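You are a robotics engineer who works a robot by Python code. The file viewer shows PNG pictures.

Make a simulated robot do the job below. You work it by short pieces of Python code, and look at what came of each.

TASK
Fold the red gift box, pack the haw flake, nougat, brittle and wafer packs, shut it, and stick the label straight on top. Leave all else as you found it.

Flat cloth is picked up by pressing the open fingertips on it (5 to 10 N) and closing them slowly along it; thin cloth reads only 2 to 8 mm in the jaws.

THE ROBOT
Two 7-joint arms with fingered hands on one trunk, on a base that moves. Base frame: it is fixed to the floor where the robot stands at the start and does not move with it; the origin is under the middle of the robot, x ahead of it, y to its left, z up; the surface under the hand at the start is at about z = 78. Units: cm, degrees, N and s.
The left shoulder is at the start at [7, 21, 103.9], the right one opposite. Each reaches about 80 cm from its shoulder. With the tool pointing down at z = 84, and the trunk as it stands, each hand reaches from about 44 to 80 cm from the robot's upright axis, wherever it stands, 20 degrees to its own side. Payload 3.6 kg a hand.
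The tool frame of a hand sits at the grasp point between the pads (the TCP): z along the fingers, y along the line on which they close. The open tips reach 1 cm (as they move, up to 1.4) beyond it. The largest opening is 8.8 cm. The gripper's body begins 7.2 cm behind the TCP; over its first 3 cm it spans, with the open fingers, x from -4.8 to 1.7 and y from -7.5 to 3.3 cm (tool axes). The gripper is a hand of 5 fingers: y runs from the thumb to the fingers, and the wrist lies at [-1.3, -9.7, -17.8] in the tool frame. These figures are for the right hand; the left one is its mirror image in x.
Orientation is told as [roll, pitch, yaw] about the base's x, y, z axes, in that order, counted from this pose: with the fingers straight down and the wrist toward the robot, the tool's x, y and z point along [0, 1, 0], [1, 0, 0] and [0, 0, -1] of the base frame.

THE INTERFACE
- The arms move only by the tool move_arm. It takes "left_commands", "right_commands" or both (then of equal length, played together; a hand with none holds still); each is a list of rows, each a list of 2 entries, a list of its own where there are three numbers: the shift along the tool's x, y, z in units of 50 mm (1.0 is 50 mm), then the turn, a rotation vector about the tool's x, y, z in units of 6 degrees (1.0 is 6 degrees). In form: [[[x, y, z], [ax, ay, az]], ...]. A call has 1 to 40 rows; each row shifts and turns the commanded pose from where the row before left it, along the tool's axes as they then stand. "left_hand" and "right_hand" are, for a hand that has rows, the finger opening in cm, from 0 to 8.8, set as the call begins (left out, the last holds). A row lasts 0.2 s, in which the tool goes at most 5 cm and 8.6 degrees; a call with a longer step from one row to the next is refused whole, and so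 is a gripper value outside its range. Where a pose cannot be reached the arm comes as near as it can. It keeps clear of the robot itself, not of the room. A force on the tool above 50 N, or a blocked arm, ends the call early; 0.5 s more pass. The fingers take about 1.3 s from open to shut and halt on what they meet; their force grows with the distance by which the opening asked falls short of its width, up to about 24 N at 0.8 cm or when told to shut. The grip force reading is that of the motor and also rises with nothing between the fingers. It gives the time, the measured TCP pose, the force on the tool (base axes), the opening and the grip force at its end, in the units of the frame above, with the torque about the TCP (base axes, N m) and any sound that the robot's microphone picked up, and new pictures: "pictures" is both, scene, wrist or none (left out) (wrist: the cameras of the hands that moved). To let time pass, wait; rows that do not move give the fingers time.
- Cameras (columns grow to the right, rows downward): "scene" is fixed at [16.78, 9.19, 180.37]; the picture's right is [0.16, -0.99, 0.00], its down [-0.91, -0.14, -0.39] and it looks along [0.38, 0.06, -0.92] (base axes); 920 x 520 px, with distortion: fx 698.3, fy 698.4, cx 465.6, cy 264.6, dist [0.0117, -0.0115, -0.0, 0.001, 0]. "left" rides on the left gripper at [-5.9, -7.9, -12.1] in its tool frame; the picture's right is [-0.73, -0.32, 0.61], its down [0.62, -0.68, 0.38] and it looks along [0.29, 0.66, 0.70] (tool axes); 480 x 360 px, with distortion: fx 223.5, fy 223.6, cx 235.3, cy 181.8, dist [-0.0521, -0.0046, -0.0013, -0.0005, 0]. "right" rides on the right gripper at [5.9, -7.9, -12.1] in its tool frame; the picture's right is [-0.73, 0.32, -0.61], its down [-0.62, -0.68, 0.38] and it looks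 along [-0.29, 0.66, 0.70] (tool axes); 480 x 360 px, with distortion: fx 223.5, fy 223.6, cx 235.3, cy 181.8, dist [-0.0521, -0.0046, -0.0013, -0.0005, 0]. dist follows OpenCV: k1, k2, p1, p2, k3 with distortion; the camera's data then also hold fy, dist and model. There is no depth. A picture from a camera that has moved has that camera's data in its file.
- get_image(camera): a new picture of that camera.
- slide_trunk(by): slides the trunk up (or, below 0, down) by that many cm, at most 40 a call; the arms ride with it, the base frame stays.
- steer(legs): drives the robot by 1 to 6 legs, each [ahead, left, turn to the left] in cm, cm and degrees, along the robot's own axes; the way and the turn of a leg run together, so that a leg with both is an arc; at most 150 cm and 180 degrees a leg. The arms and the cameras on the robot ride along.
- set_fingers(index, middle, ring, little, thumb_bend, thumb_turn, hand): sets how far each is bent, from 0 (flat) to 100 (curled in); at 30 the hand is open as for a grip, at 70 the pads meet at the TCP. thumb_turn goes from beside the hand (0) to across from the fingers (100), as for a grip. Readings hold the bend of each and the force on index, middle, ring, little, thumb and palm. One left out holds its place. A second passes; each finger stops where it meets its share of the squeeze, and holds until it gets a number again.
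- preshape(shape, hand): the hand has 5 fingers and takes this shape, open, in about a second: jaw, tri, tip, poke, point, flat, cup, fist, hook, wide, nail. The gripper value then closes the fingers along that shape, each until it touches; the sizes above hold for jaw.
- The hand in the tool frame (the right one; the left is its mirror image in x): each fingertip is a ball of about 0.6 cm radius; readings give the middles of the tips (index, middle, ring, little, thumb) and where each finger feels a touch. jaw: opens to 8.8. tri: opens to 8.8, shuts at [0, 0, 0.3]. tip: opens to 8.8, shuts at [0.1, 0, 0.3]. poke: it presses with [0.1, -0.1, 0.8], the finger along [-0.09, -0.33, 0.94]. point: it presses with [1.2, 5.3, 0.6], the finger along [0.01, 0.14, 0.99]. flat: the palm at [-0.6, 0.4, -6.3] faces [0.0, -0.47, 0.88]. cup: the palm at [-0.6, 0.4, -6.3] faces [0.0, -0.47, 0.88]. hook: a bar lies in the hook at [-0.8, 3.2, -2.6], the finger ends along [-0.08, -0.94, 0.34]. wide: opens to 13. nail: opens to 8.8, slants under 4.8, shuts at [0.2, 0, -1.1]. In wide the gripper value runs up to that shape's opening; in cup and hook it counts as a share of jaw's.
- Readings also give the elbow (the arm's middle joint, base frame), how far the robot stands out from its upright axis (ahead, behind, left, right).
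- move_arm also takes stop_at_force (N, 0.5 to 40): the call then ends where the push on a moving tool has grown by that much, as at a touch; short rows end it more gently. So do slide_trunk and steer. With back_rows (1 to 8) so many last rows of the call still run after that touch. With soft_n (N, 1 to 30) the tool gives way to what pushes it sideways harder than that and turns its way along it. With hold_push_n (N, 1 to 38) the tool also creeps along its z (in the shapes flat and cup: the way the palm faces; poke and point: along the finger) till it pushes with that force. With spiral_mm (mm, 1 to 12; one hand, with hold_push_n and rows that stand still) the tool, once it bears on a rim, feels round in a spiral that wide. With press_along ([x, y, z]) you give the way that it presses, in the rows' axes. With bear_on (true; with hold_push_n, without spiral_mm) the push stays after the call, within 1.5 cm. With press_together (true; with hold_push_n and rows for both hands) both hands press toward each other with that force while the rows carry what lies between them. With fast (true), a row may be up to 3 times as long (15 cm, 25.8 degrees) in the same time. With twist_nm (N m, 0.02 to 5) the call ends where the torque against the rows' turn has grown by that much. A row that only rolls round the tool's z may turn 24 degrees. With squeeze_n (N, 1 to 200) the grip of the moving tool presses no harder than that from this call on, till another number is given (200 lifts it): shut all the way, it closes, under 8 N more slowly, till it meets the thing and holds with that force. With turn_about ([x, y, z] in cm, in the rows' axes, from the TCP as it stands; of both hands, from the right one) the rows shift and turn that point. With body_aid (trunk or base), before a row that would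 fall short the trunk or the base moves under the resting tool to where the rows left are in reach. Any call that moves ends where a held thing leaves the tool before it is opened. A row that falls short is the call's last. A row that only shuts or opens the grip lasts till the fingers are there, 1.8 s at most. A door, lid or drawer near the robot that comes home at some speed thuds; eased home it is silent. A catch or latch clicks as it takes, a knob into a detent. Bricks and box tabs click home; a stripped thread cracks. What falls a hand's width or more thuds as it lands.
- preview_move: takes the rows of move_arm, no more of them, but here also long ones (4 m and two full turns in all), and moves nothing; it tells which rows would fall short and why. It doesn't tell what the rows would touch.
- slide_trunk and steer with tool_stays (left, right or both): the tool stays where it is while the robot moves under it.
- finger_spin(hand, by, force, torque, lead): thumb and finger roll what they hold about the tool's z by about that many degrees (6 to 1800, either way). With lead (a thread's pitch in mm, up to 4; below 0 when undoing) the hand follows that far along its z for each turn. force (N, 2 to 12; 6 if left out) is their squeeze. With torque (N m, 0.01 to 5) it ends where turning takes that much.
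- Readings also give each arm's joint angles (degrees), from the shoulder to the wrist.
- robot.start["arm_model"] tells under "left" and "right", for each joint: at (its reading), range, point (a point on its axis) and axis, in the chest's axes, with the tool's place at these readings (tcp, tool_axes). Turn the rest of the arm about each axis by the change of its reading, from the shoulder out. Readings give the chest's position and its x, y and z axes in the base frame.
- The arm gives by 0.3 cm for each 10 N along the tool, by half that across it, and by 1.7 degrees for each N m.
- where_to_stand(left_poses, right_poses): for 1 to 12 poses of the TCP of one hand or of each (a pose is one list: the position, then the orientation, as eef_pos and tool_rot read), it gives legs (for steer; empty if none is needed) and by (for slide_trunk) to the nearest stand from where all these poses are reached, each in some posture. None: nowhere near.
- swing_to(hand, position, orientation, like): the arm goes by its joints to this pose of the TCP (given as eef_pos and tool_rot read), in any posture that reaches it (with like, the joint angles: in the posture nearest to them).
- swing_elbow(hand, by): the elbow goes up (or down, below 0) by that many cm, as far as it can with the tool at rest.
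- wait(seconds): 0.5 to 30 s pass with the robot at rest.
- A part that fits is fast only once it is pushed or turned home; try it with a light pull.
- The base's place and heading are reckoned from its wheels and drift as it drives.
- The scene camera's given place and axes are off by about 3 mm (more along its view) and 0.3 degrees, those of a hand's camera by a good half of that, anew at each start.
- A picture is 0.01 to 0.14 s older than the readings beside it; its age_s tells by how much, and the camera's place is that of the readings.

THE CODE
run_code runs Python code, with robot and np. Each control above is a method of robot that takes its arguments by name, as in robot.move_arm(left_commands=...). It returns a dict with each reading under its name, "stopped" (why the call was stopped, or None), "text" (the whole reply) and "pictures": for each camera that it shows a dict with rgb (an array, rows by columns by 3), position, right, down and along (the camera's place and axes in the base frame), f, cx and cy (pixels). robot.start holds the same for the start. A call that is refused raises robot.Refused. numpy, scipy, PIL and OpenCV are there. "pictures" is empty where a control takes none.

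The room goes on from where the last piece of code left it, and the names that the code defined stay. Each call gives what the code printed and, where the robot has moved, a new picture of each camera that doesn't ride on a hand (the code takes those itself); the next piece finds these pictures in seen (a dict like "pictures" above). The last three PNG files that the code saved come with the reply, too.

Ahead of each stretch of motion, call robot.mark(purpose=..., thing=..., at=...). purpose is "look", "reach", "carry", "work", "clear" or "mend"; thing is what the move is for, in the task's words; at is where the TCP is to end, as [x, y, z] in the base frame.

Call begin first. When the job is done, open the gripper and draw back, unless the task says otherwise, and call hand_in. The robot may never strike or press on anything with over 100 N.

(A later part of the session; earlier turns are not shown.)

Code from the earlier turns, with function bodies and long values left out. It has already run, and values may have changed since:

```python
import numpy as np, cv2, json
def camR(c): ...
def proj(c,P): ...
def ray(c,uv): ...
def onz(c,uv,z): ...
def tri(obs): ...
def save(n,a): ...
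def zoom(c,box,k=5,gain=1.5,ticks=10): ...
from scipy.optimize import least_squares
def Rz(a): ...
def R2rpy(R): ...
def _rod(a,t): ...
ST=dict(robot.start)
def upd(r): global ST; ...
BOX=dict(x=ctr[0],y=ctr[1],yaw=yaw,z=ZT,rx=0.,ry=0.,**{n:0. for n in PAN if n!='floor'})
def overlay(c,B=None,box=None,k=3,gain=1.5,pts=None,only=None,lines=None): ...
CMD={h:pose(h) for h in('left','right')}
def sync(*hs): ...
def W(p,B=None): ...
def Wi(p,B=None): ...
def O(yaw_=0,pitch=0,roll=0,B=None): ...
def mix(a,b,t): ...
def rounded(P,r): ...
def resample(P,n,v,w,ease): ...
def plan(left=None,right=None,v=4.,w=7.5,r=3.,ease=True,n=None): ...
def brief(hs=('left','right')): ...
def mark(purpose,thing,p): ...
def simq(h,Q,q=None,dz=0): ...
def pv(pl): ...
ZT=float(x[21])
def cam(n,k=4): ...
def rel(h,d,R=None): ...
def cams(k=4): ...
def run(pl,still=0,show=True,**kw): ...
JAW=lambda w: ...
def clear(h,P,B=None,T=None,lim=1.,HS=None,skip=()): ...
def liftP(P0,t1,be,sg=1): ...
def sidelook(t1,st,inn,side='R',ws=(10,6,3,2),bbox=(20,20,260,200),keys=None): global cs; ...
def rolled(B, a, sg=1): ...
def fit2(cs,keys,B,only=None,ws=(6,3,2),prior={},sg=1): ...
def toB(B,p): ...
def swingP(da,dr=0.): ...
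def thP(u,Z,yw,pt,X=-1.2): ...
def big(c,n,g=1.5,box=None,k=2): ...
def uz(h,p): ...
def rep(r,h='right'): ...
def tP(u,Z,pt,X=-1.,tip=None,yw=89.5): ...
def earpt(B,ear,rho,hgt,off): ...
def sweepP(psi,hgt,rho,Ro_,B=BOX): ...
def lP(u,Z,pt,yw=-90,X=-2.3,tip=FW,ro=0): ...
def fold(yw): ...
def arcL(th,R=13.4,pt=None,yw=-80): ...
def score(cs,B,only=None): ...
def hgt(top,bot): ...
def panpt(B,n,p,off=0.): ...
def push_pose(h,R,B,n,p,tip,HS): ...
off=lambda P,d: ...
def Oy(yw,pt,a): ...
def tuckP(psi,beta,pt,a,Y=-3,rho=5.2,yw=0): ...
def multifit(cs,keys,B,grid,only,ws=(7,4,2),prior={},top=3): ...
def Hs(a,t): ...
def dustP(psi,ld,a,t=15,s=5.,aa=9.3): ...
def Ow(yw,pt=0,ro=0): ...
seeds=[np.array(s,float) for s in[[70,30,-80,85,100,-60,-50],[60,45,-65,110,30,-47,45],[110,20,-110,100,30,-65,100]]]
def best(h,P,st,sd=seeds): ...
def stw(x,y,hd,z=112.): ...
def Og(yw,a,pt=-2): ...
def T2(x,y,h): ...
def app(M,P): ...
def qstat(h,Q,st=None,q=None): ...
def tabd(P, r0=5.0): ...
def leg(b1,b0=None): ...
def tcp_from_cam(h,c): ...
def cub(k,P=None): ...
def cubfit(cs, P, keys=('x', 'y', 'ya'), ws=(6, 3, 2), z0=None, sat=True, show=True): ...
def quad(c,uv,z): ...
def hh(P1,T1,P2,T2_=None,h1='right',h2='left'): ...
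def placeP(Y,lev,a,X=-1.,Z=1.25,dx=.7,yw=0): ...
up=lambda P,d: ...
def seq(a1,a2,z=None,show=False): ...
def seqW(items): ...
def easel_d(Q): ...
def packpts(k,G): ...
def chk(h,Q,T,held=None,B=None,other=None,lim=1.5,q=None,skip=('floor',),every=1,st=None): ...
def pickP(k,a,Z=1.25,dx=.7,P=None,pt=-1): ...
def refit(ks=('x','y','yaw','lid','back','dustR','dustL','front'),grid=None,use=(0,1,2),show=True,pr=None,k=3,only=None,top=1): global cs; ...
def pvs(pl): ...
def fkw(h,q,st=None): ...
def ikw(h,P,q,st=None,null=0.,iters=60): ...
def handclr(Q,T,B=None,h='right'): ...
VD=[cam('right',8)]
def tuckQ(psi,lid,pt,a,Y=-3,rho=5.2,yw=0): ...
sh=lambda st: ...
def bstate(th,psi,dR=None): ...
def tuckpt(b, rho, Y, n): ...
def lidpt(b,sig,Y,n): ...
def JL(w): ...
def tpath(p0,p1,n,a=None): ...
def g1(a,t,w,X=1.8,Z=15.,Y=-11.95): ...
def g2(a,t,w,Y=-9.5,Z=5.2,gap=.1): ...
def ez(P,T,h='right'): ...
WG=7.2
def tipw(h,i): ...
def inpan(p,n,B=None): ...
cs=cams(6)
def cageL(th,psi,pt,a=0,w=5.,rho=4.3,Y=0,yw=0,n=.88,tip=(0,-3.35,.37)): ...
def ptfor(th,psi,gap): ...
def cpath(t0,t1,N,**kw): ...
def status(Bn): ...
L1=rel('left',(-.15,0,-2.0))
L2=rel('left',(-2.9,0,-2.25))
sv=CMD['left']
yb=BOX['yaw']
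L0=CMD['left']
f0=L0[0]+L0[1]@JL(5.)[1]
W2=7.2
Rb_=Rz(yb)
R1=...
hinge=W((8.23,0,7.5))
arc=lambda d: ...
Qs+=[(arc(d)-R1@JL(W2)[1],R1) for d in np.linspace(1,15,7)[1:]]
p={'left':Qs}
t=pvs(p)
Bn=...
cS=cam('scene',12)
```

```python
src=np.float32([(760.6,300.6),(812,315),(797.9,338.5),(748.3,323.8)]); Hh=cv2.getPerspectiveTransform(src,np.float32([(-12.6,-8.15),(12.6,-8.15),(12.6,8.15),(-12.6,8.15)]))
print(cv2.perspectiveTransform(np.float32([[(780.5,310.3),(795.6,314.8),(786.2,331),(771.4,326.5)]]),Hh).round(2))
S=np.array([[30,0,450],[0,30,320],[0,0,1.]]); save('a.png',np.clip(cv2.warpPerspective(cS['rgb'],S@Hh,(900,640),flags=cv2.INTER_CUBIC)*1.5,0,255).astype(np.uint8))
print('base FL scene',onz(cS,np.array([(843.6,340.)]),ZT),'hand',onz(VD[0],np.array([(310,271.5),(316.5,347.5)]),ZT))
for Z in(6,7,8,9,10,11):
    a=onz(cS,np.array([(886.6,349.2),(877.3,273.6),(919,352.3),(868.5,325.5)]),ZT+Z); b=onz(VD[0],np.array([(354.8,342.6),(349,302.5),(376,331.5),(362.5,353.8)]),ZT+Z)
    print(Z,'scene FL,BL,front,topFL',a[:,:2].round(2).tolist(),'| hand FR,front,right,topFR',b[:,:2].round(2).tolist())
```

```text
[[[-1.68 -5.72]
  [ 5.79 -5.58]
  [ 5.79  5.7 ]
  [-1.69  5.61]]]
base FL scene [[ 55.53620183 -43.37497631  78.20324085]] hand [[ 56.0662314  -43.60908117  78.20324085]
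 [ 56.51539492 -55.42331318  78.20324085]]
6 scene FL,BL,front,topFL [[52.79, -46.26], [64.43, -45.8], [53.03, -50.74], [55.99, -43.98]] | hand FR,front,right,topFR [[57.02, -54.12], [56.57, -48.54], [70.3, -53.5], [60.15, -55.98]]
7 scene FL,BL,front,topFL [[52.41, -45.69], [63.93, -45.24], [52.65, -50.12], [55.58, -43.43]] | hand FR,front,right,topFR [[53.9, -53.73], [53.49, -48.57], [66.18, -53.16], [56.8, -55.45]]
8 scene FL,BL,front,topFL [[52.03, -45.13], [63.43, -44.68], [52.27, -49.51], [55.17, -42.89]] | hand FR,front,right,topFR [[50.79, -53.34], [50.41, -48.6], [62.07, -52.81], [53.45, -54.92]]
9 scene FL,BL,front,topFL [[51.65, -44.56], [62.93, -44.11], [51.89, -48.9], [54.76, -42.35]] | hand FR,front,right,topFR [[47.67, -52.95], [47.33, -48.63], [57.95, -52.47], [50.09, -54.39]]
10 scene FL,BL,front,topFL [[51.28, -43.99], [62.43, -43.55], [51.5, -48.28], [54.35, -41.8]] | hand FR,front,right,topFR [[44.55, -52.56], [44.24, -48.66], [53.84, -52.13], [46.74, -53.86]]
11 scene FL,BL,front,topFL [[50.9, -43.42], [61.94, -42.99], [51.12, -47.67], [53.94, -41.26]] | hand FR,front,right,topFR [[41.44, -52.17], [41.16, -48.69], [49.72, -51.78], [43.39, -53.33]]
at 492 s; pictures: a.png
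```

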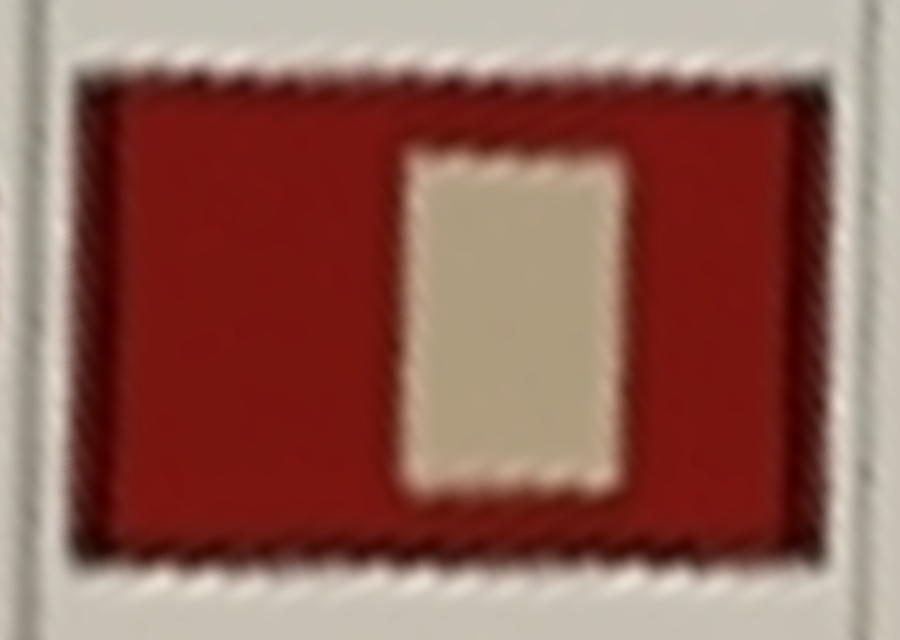

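```python
BOX.update(x=43.21,y=17.08,yaw=-8.8,back=89.6,lid=90.8,tuck=86,front=85.4); yb=BOX['yaw']
LB=dict(c=np.array([52.4,-49.4,ZT+7.5]),yaw=2.2)
def lpick(pt,a,d=1.2): return (LB['c']+Rz(LB['yaw'])@[d,0,0],Og(LB['yaw'],a,pt))
def lplace(pt,a,Z=9.0,X=-4.5): return (W((X,-2.05,Z)),Og(yb,a,pt))
def wz(P): return (P[0]+P[1]@[-1.3,-9.8,-18])[2]-ZT
sds=seeds+[ST['right_joint angles']] if isinstance(seeds,list) else seeds
for (x,y,hd) in((-5.8,5.2,-3),(-8,-5,-3),(-10,-2,-10)):
  for z in(106,112,118,124.7):
    st=stw(x,y,hd,z); o=[]
    for a in(0,12,24):
        A,B_=best('right',lpick(-58,a),st),best('right',lplace(-60,a),st); o.append((a,round(A[0]),round(B_[0]),round(tabd(A[2]),1),round(tabd(B_[2]),1)))
    print((x,y,hd,z),o)
print([round(wz(lpick(-58,a)),1) for a in(0,12,24)],[round(wz(lplace(-60,a)),1) for a in(0,12,24)])
```

```text
(-5.8, 5.2, -3, 106) [(0, 63, 9, np.float64(8.7), np.float64(8.2)), (12, 46, 16, np.float64(8.4), np.float64(7.3)), (24, 24, 23, np.float64(7.6), np.float64(5.9))]
(-5.8, 5.2, -3, 112) [(0, 55, 11, np.float64(8.7), np.float64(9.7)), (12, 37, 18, np.float64(8.4), np.float64(9.0)), (24, -1, 25, np.float64(8.0), np.float64(7.9))]
(-5.8, 5.2, -3, 118) [(0, 42, 11, np.float64(8.7), np.float64(9.8)), (12, 0, 19, np.float64(8.6), np.float64(9.4)), (24, -4, 26, np.float64(9.5), np.float64(8.5))]
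(-5.8, 5.2, -3, 124.7) [(0, -1, 9, np.float64(9.7), np.float64(9.8)), (12, -4, 17, np.float64(10.9), np.float64(9.4)), (24, -7, 25, np.float64(12.1), np.float64(8.5))]
(-8, -5, -3, 106) [(0, 57, -6, np.float64(7.9), np.float64(6.0)), (12, 65, 2, np.float64(8.4), np.float64(5.0)), (24, 46, 10, np.float64(7.6), np.float64(4.2))]
(-8, -5, -3, 112) [(0, 61, -5, np.float64(8.7), np.float64(6.9)), (12, 57, 3, np.float64(8.4), np.float64(9.4)), (24, 39, 11, np.float64(7.6), np.float64(8.3))]
(-8, -5, -3, 118) [(0, 51, -7, np.float64(8.7), np.float64(6.1)), (12, 47, 2, np.float64(8.4), np.float64(9.4)), (24, 27, 10, np.float64(7.6), np.float64(8.5))]
(-8, -5, -3, 124.7) [(0, 42, -13, np.float64(8.7), np.float64(5.1)), (12, 18, -4, np.float64(8.4), np.float64(7.6)), (24, -3, 5, np.float64(9.5), np.float64(8.5))]
(-10, -2, -10, 106) [(0, 67, -5, np.float64(8.7), np.float64(6.9)), (12, 55, 3, np.float64(8.4), np.float64(7.6)), (24, 35, 10, np.float64(7.6), np.float64(6.0))]
(-10, -2, -10, 112) [(0, 57, -5, np.float64(8.7), np.float64(7.4)), (12, 44, 4, np.float64(8.4), np.float64(9.4)), (24, 0, 11, np.float64(7.8), np.float64(8.5))]
(-10, -2, -10, 118) [(0, 41, -7, np.float64(8.7), np.float64(6.4)), (12, 0, 2, np.float64(8.5), np.float64(9.4)), (24, -3, 9, np.float64(9.4), np.float64(8.5))]
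(-10, -2, -10, 124.7) [(0, -2, -13, np.float64(9.9), np.float64(5.3)), (12, -4, -5, np.float64(11.0), np.float64(7.3)), (24, -7, 3, np.float64(11.9), np.float64(8.5))]
[np.float64(8.7), np.float64(8.4), np.float64(7.6)] [np.float64(9.5), np.float64(9.2), np.float64(8.5)]
at 492 s; pictures: none, as the robot has not moved
```

```python
DZ=14.; AP=12; PT=-58
sync('left'); L0=CMD['left']; R0=CMD['right']
Lw=(W((3,9,14.5)),O(-50,-5)); Gp=lpick(PT,AP); Rpre=(Gp[0]+Rz(LB['yaw'])@[-7.5,0,1.],Gp[1])
wl=[up(L0,4),up(mix(L0,Lw,.5),9),up(Lw,DZ)]
for f1,f2 in((.15,.6),(.25,.75),(.1,.45)):
    wr=[(R0[0]+Rz(yb)@[.3,-3.5,3.5],R0[1]),(np.array([44,-14,95.]),mix(R0,Rpre,f1)[1]),(np.array([43,-33,100.]),mix(R0,Rpre,f2)[1]),up(Rpre,DZ)]
    p=plan(left=wl,right=wr,v=4.2,w=8,r=4); print(len(p['right']),qstat('right',p['right']),qstat('left',p['left']),handclr(p['right'],JAW(WG)),handclr(p['left'][1:],JAW(W2),None,'left'),pvs(p)[:150])
q=chk('right',p['right'],JAW(WG),lim=3,every=2)
```

```text
16 {'minm': 30, 'maxe': np.float64(0.0), 'maxdq': 20, 'end': [27, 77, -58, 68, 49, 46, 40], 'elbz': 114} {'minm': 12, 'maxe': np.float64(0.0), 'maxdq': 12, 'end': [74, 66, -72, 104, 100, -55, -23], 'elbz': 107} (1.3, 0, 'index', 'back') (2.9, 0, 'thumb', 'front') every row is in reach
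17 {'minm': 31, 'maxe': np.float64(0.0), 'maxdq': 28, 'end': [7, 71, -25, 68, 29, 41, 50], 'elbz': 114} {'minm': 12, 'maxe': np.float64(0.0), 'maxdq': 11, 'end': [74, 66, -72, 104, 100, -55, -23], 'elbz': 107} (1.3, 0, 'index', 'back') (2.8, 0, 'thumb', 'front') every row is in reach
18 {'minm': 30, 'maxe': np.float64(0.0), 'maxdq': 17, 'end': [29, 77, -60, 68, 50, 47, 40], 'elbz': 114} {'minm': 12, 'maxe': np.float64(0.0), 'maxdq': 10, 'end': [74, 66, -72, 104, 100, -55, -23], 'elbz': 107} (1.3, 0, 'index', 'back') (2.7, 0, 'ring', 'lid') every row is in reach
0 [  7.1 -13.1   7. ] [71, 23, -115, 63, -1, 25, 132] 32  [(1.3, 'index', 'back'), (1.4, 'index', 'lid'), (1.9, 'index', 'dustR')]
2 [  6.8 -19.4  11.2] [77, 36, -117, 77, -4, 23, 134] 30  []
4 [  6.  -26.3  14.6] [82, 49, -117, 87, -9, 24, 135] 30  []
6 [  5.8 -33.3  17.5] [83, 62, -114, 93, -16, 25, 135] 33  []
8 [  6.6 -40.7  19.5] [77, 74, -104, 95, -17, 26, 127] 43  []
10 [  7.4 -48.1  21.3] [63, 82, -88, 93, -9, 28, 112] 51  []
12 [  9.2 -54.4  22. ] [47, 85, -75, 88, 17, 29, 80] 52  []
14 [ 11.1 -59.9  22.3] [36, 83, -68, 81, 40, 36, 53] 45  []
16 [ 12.7 -64.5  22.5] [30, 79, -62, 70, 50, 45, 41] 36  []
17 [ 13.1 -65.5  22.5] [29, 77, -60, 68, 50, 47, 40] 34  []
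at 492 s; pictures: scene
```

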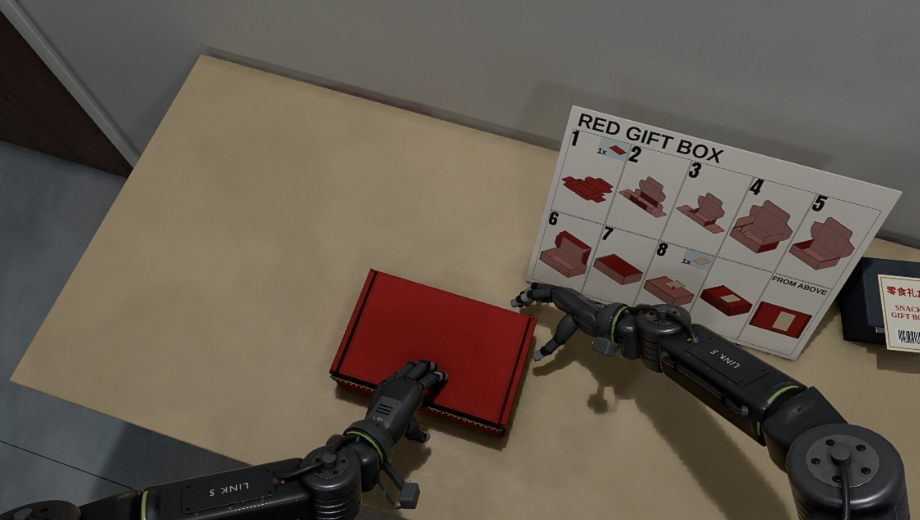

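```python
Pl=lplace(-60,AP)
def carryW(Gp,Pl): return [(Gp[0]+[-3,0,6.5],Gp[1]),(np.array([44,-38,ZT+15.5]),mix(Gp,Pl,.2)[1]),(np.array([41,-10,ZT+15.5]),mix(Gp,Pl,.7)[1]),up(Pl,6),Pl]
for f1,f2 in((.15,.6),(.25,.75),(.1,.45)):
    wr=[(R0[0]+Rz(yb)@[.3,-3.5,3.5],R0[1]),(np.array([44,-14,95.]),mix(R0,Rpre,f1)[1]),(np.array([43,-33,100.]),mix(R0,Rpre,f2)[1]),up(Rpre,DZ)]
    Qa=plan(right=wr,v=4.2,w=8,r=4)['right']
    rest=resample(rounded([up(Rpre,DZ),up(Gp,DZ)]+[up(P,DZ) for P in carryW(Gp,Pl)],3),40-len(Qa),4,7.5,False)
    o=simq('right',Qa+rest); print(pvs({'right':Qa+rest})[:200]); print([np.round(x[0]).astype(int).tolist() for x in o[len(Qa)-1::4]],[round(x[2]) for x in o[len(Qa)-1::2]])
```

```text
right hand would fall short: row 40 (row 40: the arm would meet the other arm; short by 1.6 cm and 0.0 degrees; the last pose is in reach with the trunk moved by -5.0 cm; with body_aid the robot looks
[[27, 77, -58, 68, 49, 46, 40], [30, 78, -50, 75, 45, 34, 43], [12, 92, -46, 114, 99, 40, -12], [17, 76, -49, 133, 127, 49, -61], [11, 39, -47, 137, 131, 57, -103], [4, 5, -54, 125, 113, 55, -120], [5, -5, -63, 102, 95, 59, -102]] [35, 38, 47, 46, 30, 19, 11, 7, 7, 11, 19, 18, 18]
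right hand would fall short: row 40 (row 40: the arm would meet the other arm; short by 1.7 cm and 0.0 degrees; the last pose is in reach with the trunk moved by -5.0 cm; with body_aid the robot looks
[[7, 71, -25, 68, 29, 41, 50], [11, 73, -23, 77, 29, 29, 52], [-21, 53, 15, 116, 45, 0, 16], [-13, 17, 5, 135, 20, -25, 6], [-12, 4, -24, 136, -36, -31, 34], [4, 0, -56, 121, -71, -56, 61]] [40, 41, 52, 44, 28, 17, 9, 6, 8, 14, 23, 17]
right hand would fall short: row 40 (row 40: the arm would meet the other arm; short by 1.5 cm and 0.0 degrees; the last pose is in reach with the trunk moved by -5.0 cm; with body_aid the robot looks
[[29, 77, -60, 68, 50, 47, 40], [28, 80, -50, 79, 51, 34, 37], [15, 91, -48, 118, 105, 41, -21], [21, 69, -54, 136, 131, 54, -71], [7, 25, -48, 135, 126, 56, -114], [6, -4, -61, 115, 105, 59, -117]] [34, 39, 47, 42, 26, 15, 8, 6, 9, 17, 19, 18]
at 492 s; pictures: scene
```

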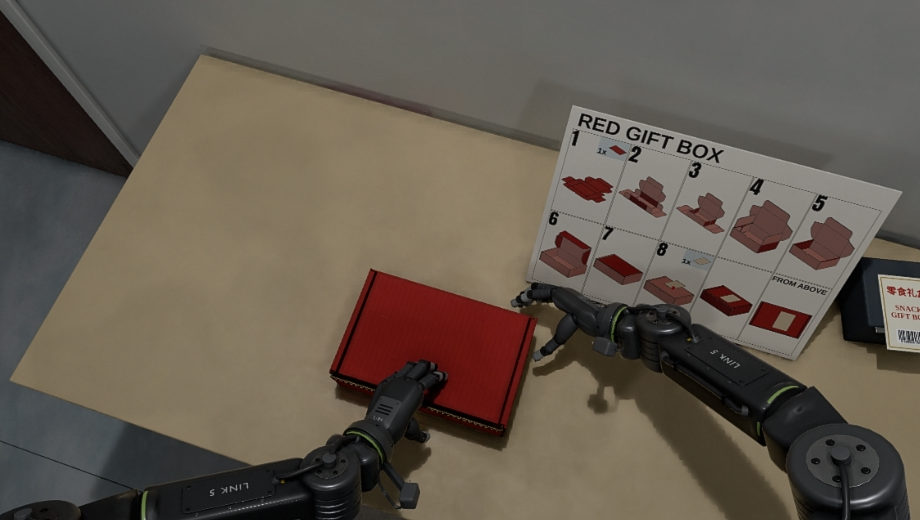

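```python
wr=[(R0[0]+Rz(yb)@[.3,-3.5,3.5],R0[1]),(np.array([44,-14,95.]),mix(R0,Rpre,.15)[1]),(np.array([43,-33,100.]),mix(R0,Rpre,.6)[1]),up(Rpre,DZ)]
p=plan(left=wl,right=wr,v=4.2,w=8,r=4); assert pvs(p).startswith('every')
mark('reach','label',Rpre[0])
r=run(p); print(ST['right_elbow'],ST['left_elbow'])
VD.append(cam('right',8)); cs=cams(4)
save('a.png',zoom(cs[0],(300,230,580,480),4,1.6)); save('b.png',np.hstack([zoom(cs[1],(0,0,480,360),2,1.6),zoom(VD[-1],(0,0,480,360),2,1.6)]))
```

```text
t 496.6 stopped: None ["left joints allow a turn about the tool's z of: [60.0, -150.0]", "right joints allow a turn about the tool's z of: [70.0, -50.0]", 'stops so far: 1, the hardest at 52 N']
left box [ 3.03  9.11 28.1 ] rpy [ -0.7  -4.7 -50.1] err [ 0.05  0.1  -0.4 ] 0.8 F [-0.4, -0.2, 0.9] w 7.37 ff [0.0, 0.0, 0.0, 0.0, 0.0, 0.0] q [72, 66, -71, 103, 100, -56, -24]
right box [ 13.29 -65.58  22.41] rpy [ 12.4 -57.9  10.6] err [ 0.21 -0.12 -0.09] 0.2 F [-0.8, 0.7, 0.0] w 7.34 ff [0.0, 0.0, 0.0, 0.0, 0.0, 0.0] q [53, 78, -93, 67, 61, 52, 36]
[5.33, -45.74, 119.29] [18.62, 51.91, 121.54]
at 497 s; pictures: scene, a.png, b.png
```

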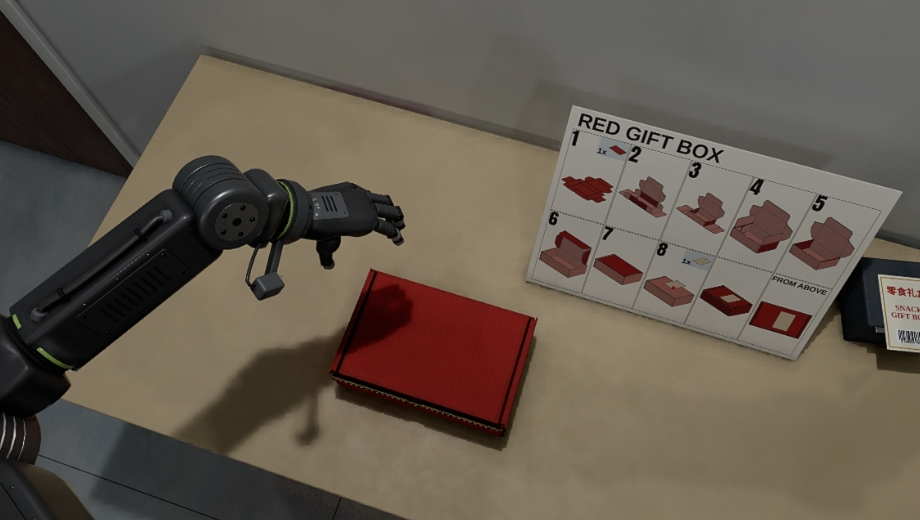

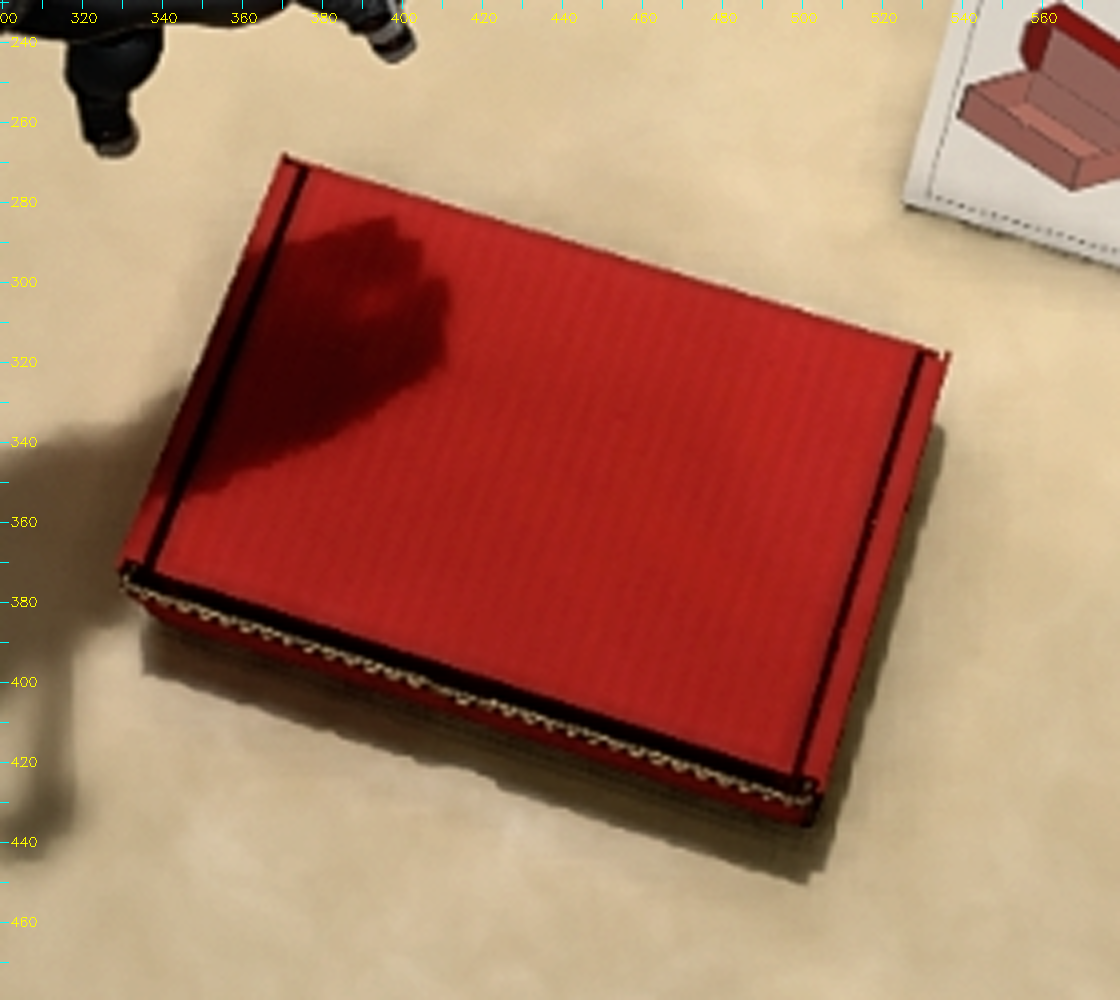

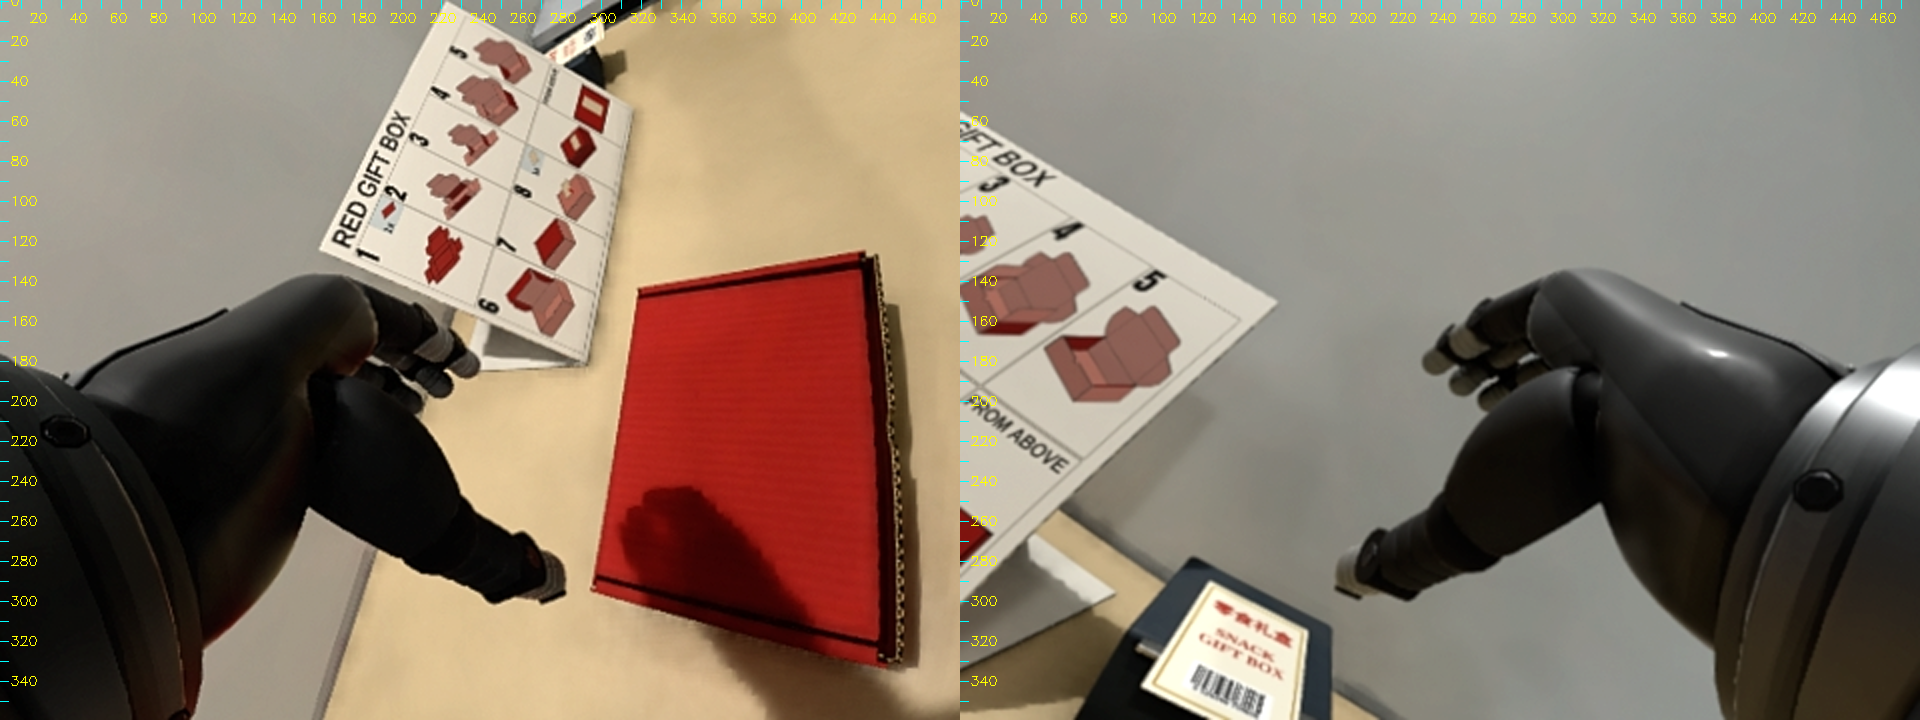

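```python
save('a.png',zoom(VD[-1],(50,265,200,360),10,1.15)); save('b.png',zoom(cs[1],(255,0,325,55),14,1.3))
```

```text
at 497 s; pictures: a.png, b.png
```

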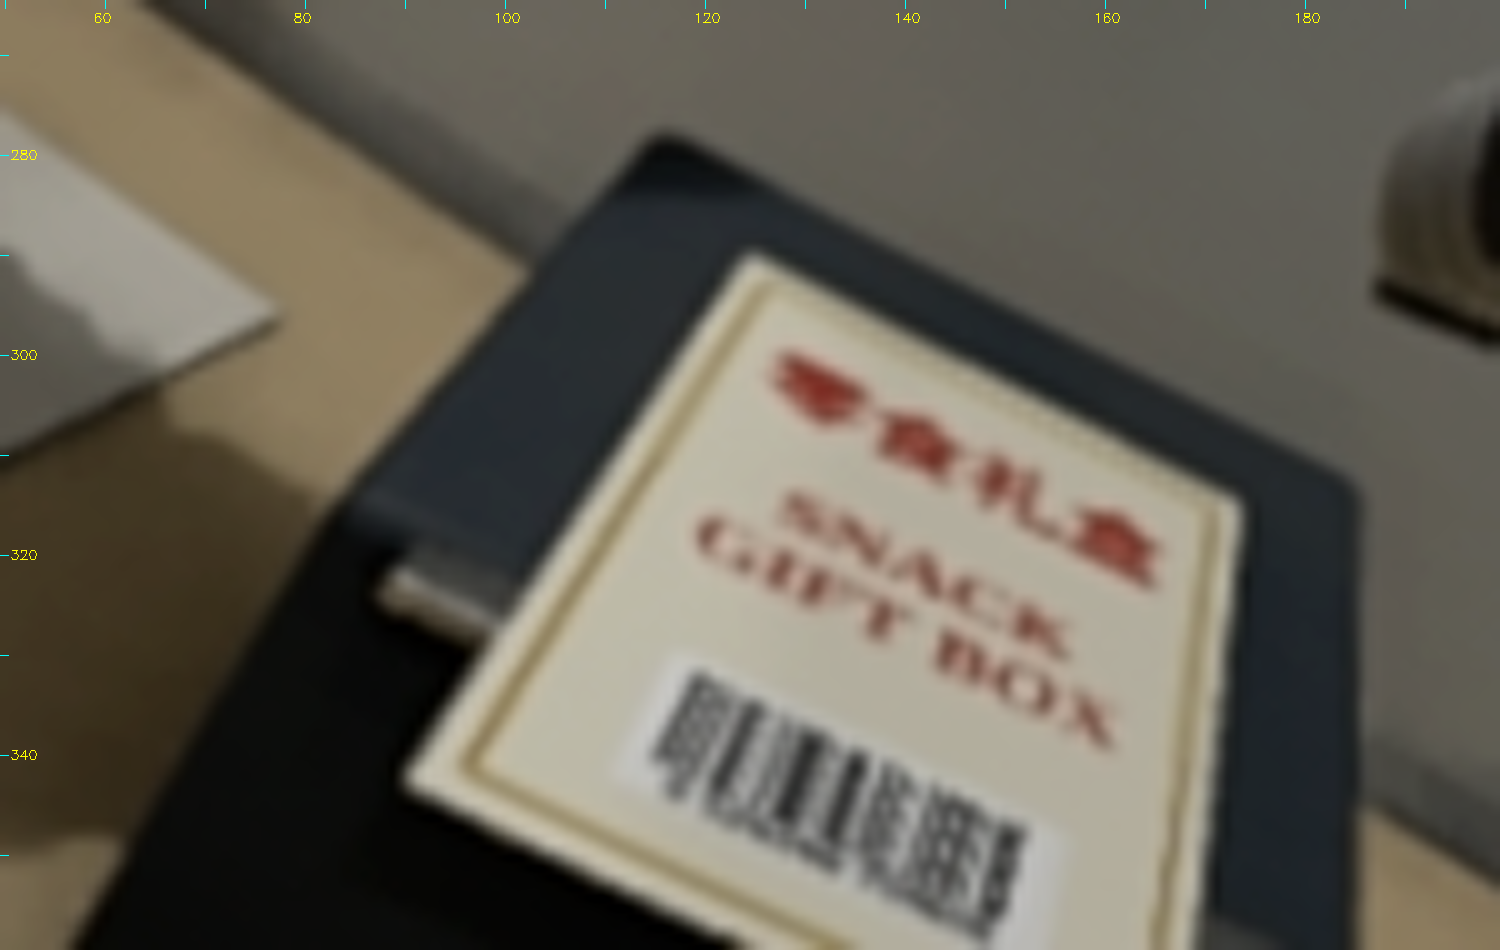

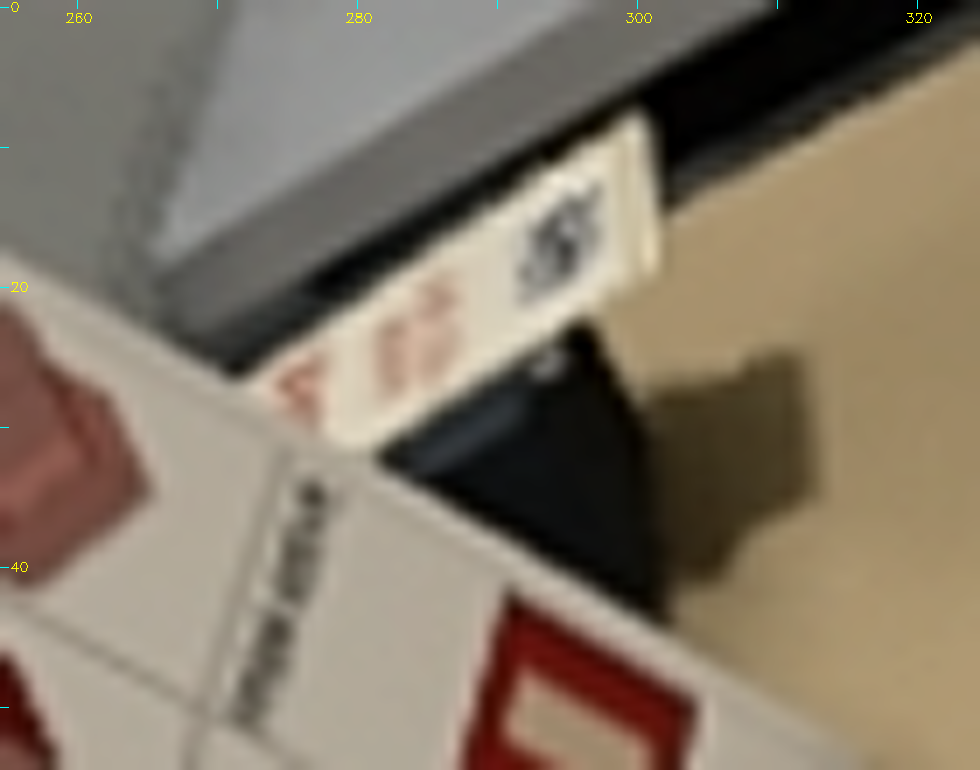

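```python
V2=VD[-1]
obs={'FL':[(cS,(886.6,349.2)),(V2,(89.7,343)),(cs[1],(301.8,18.3))],'BL':[(cS,(877.3,273.6)),(V2,(124,289.7))],'FR':[(VD[0],(354.8,342.6)),(cs[1],(300.3,6.8))]}
for k,o in obs.items():
    p_,e=tri([(c,np.array([uv])) for c,uv in o]); print(k,p_.round(2),round(p_[2]-ZT,2),np.round(e,2))
def lcorn(x): R=Rz(x[3])@_rod(np.array([0,1.,0]),np.radians(x[6])); return {k:np.array(x[:3])+R@[a*x[4],b*x[5]/2,0] for k,(a,b) in dict(FL=(0,1),FR=(0,-1),BL=(1,1),BR=(1,-1)).items()}
obs['BR']=[(V2,(174,314.3))]
def f(x):
    C=lcorn(x); r=[]
    for k,o in obs.items():
        for c,uv in o: r+=list((proj(c,C[k])[0]-uv)*(0.4 if c is cS else .5 if c is cs[1] else 1))
    for c,uv,a,b in((V2,(123.5,359.3),'FL','FR'),(V2,(169.2,359.3),'BR','FR'),(VD[0],(349,302.5),'FL','FR'),(VD[0],(376,331.5),'BR','FR')):
        P=proj(c,np.array([C[a]+(C[b]-C[a])*t for t in np.linspace(-.2,1.2,300)])); r.append(np.linalg.norm(P-uv,axis=1).min())
    return r
s=least_squares(f,[52.4,-49.4,ZT+7.5,2,11.4,7.6,0]); print(s.x.round(2),round(s.x[2]-ZT,2),np.round(s.fun,1))
```

```text
FL [ 52.29 -45.6   85.47] 7.27 [0.06 0.05 0.04]
BL [ 63.76 -45.06  85.58] 7.38 [0.03 0.03]
FR [ 52.63 -53.56  85.56] 7.35 [0.05 0.05]
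[ 52.42 -49.56  85.55   2.92  11.54   7.85  -0.5 ] 7.34 [ 0.4  0.2 -0.1  0.   0.  -0.2  0.2 -0.1 -0.  -0.4 -0.6 -0.8 -0.  -0.   0.4  0.3  0.4  0.9  0.2  0.8]
at 497 s; pictures: none, as the robot has not moved
```

```python
LB.update(c=np.array([52.43,-49.57,ZT+7.3]),yaw=2.7)
mark('reach','label',Rpre[0])
r=upd(robot.slide_trunk(by=-DZ)); print(r['stopped'],ST['chest position']); sync(); brief()
VD.append(cam('right',6))
Gp=lpick(PT,AP,1.35); Gp=(Gp[0]-Gp[1]@[0,0,.3]+Rz(LB['yaw'])@[0,.5,0],Gp[1])
p=plan(right=[(Gp[0]+Rz(LB['yaw'])@[-3,0,.3],Gp[1]),Gp],v=1.6,r=1); t=pvs(p); print(t,len(p['right']))
C=lcorn(s.x); lab=[np.array([C[k] for k in('FL','FR','BR','BL')])]
save('b.png',overlay(VD[-1],None,None,3,1.4,lines=lab))
```

```text
None [-5.63, 5.66, 110.71]
left box [ 3.1   9.16 14.14] rpy [ -0.7  -4.7 -50.1] err [0. 0. 0.] 0.0 F [0.2, -0.4, 0.4] w 7.37 ff [0.1, 0.0, 0.1, 0.0, 0.1, 0.0] q [74, 66, -72, 103, 100, -56, -24]
right box [ 13.33 -65.52   8.52] rpy [ 12.4 -57.9  10.6] err [0. 0. 0.] 0.0 F [-0.5, 0.0, -0.6] w 7.34 ff [0.1, 0.0, 0.0, 0.1, 0.0, 0.0] q [58, 79, -98, 68, 62, 52, 36]
every row is in reach 7
at 499 s; pictures: scene, b.png
```

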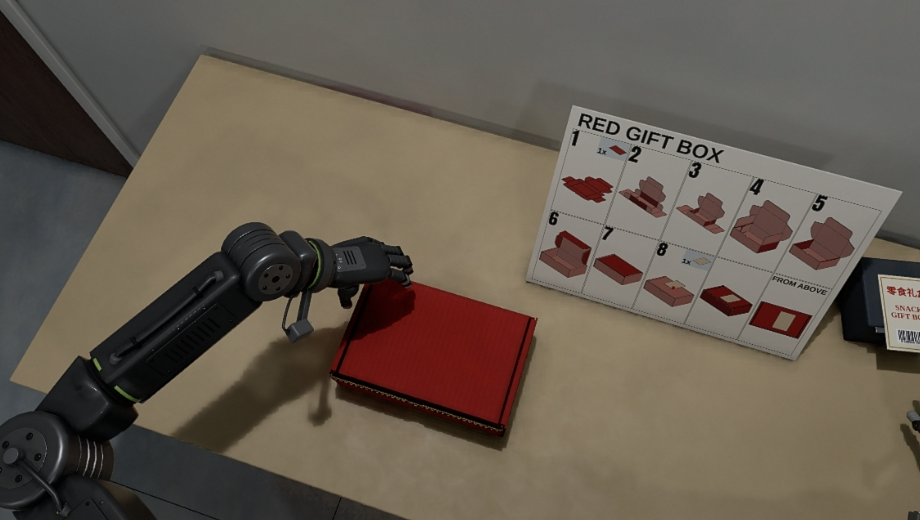

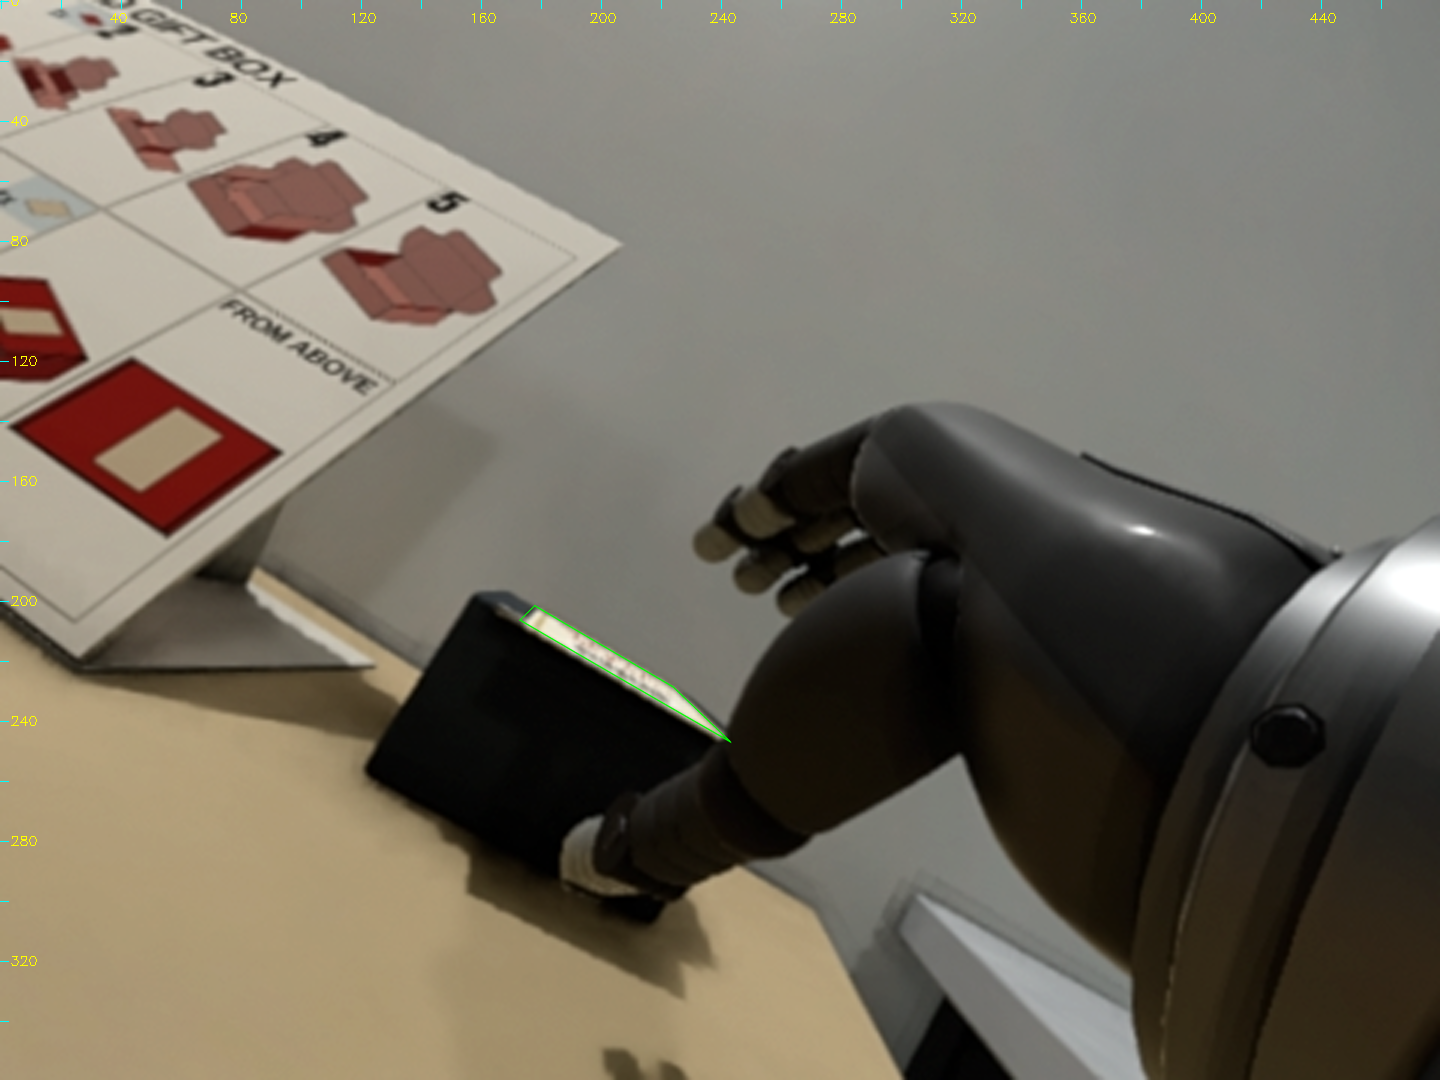

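```python
src=ray(VD[-1],np.array([(43,119),(93.3,150.3),(54.7,178.5),(2.8,141.8),(58.3,135.2),(73.8,145),(46.3,164),(31,152.5)])); uvn=(src@camR(VD[-1]).T); uvn=np.float32(uvn[:,:2]/uvn[:,2:])
Hh=cv2.getPerspectiveTransform(uvn[:4],np.float32([(-12.6,-8.15),(12.6,-8.15),(12.6,8.15),(-12.6,8.15)])); print(cv2.perspectiveTransform(uvn[None,4:],Hh).round(2))
mark('reach','label',Gp[0])
r=run(p,right_hand=3.2)
c=cam('right',4); save('b.png',overlay(c,None,(100,120,360,340),5,1.8,lines=lab)); print((Rz(-LB['yaw'])@(np.array([tipw('right',i) for i in range(5)])-LB['c']).T).T.round(2))
```

```text
[[[-1.73 -5.79]
  [ 5.88 -5.78]
  [ 6.03  5.74]
  [-1.61  5.46]]]
t 500.8 stopped: None ["right joints allow a turn about the tool's z of: [70.0, -20.0]", 'stops so far: 1, the hardest at 52 N']
right box [ 20.18 -63.75   7.55] rpy [ 12.1 -58.1  11.6] err [-0.11  0.07  0.09] 0.2 F [0.2, 0.0, -1.0] w 2.98 ff [0.0, 0.0, 0.0, 0.1, 0.0, 0.0] q [60, 64, -97, 48, 57, 52, 44]
[[ 2.37  1.01  1.96]
 [ 2.67 -0.28  1.72]
 [ 2.64 -1.7   1.83]
 [ 2.05 -3.07  2.47]
 [-0.02  0.56 -1.9 ]]
at 501 s; pictures: scene, b.png
```

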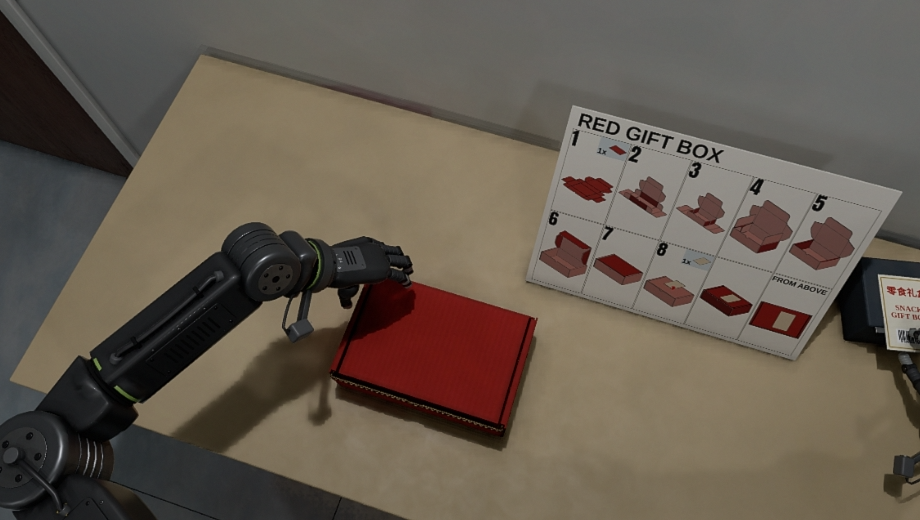

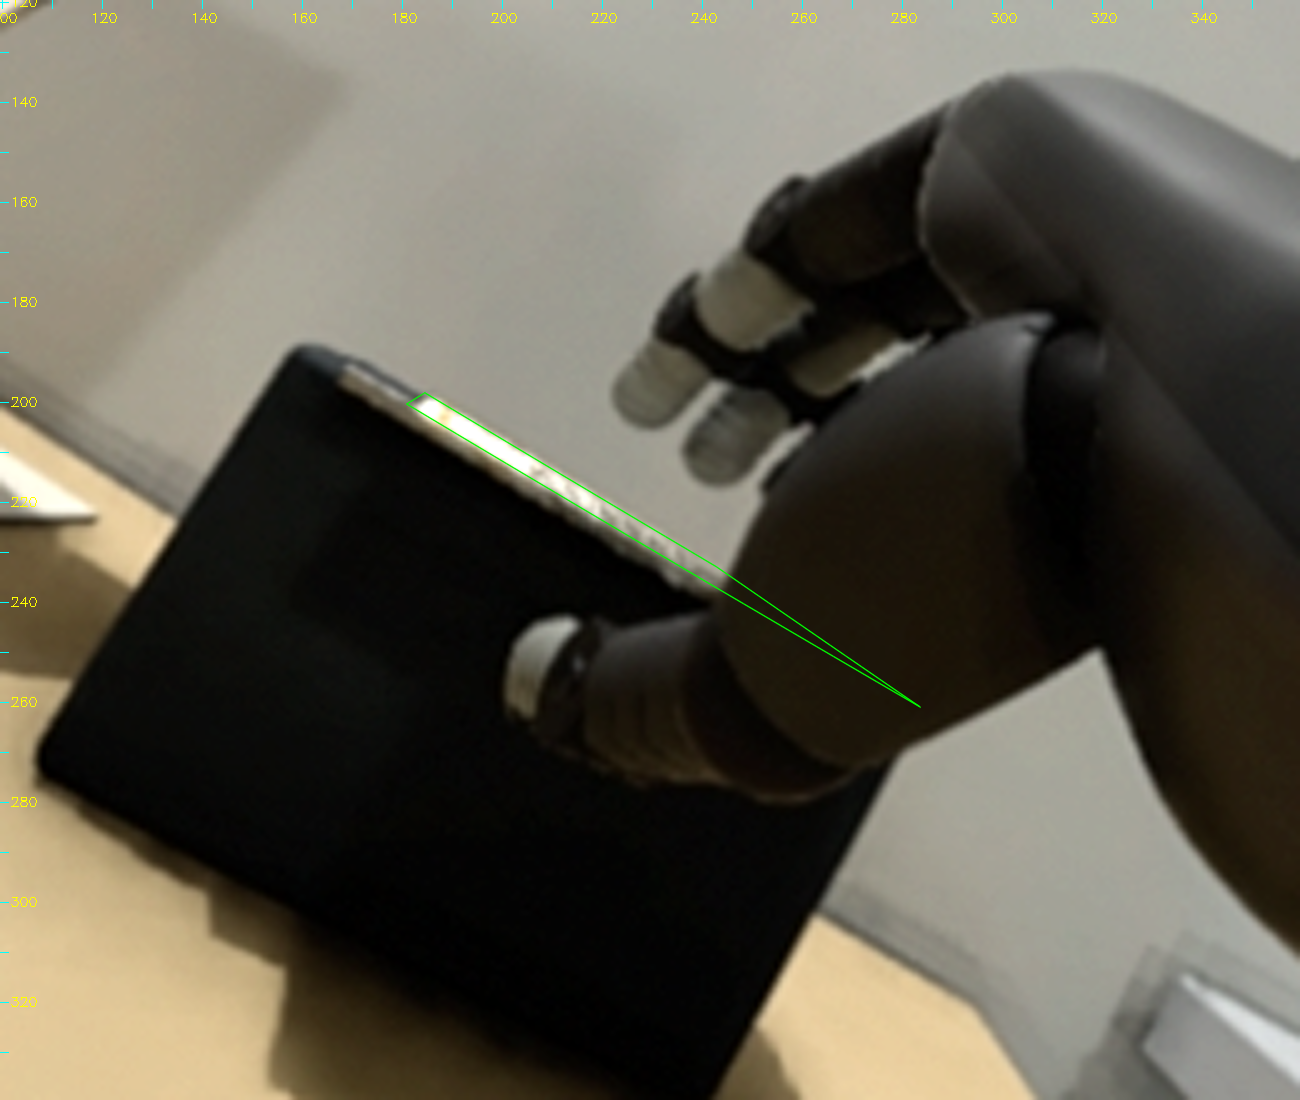

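```python
r=run({'right':[CMD['right']]},still=2,right_hand=0,squeeze_n=9)
def lrel(): print((Rz(-LB['yaw'])@(np.array([tipw('right',i) for i in range(5)])-LB['c']).T).T.round(2).tolist(),ST['right_touch'],ST['right_torque'])
lrel(); cs=cams(3)
save('b.png',overlay(cs[2],None,(100,120,360,340),5,1.8,lines=lab)); save('a.png',overlay(cs[0],None,(820,240,920,400),6,1.3,lines=lab))
```

```text
t 502.6 stopped: None ["right joints allow a turn about the tool's z of: [70.0, -20.0]", 'stops so far: 1, the hardest at 52 N']
right box [ 20.1  -63.79   7.62] rpy [ 11.6 -58.5  12. ] err [-0.19  0.05  0.16] 0.6 F [-0.3, -0.2, 6.0] w 0.02 ff [4.8, 5.5, 3.2, 0.9, 8.6, 0.0] q [60, 64, -97, 48, 57, 52, 44]
[[1.24, 0.89, 0.54], [1.74, -0.32, 0.64], [1.7, -1.75, 0.5], [0.89, -3.29, 0.65], [0.71, 0.53, -0.22]] [[0.38, -0.03, 0.52], [-1.18, 0.43, 0.84], [-2.5, 0.35, 0.33], [-3.64, -0.19, -0.79], [0.04, -0.41, -0.48]] [-0.15, -0.16, 0.04]
at 503 s; pictures: scene, b.png, a.png
```

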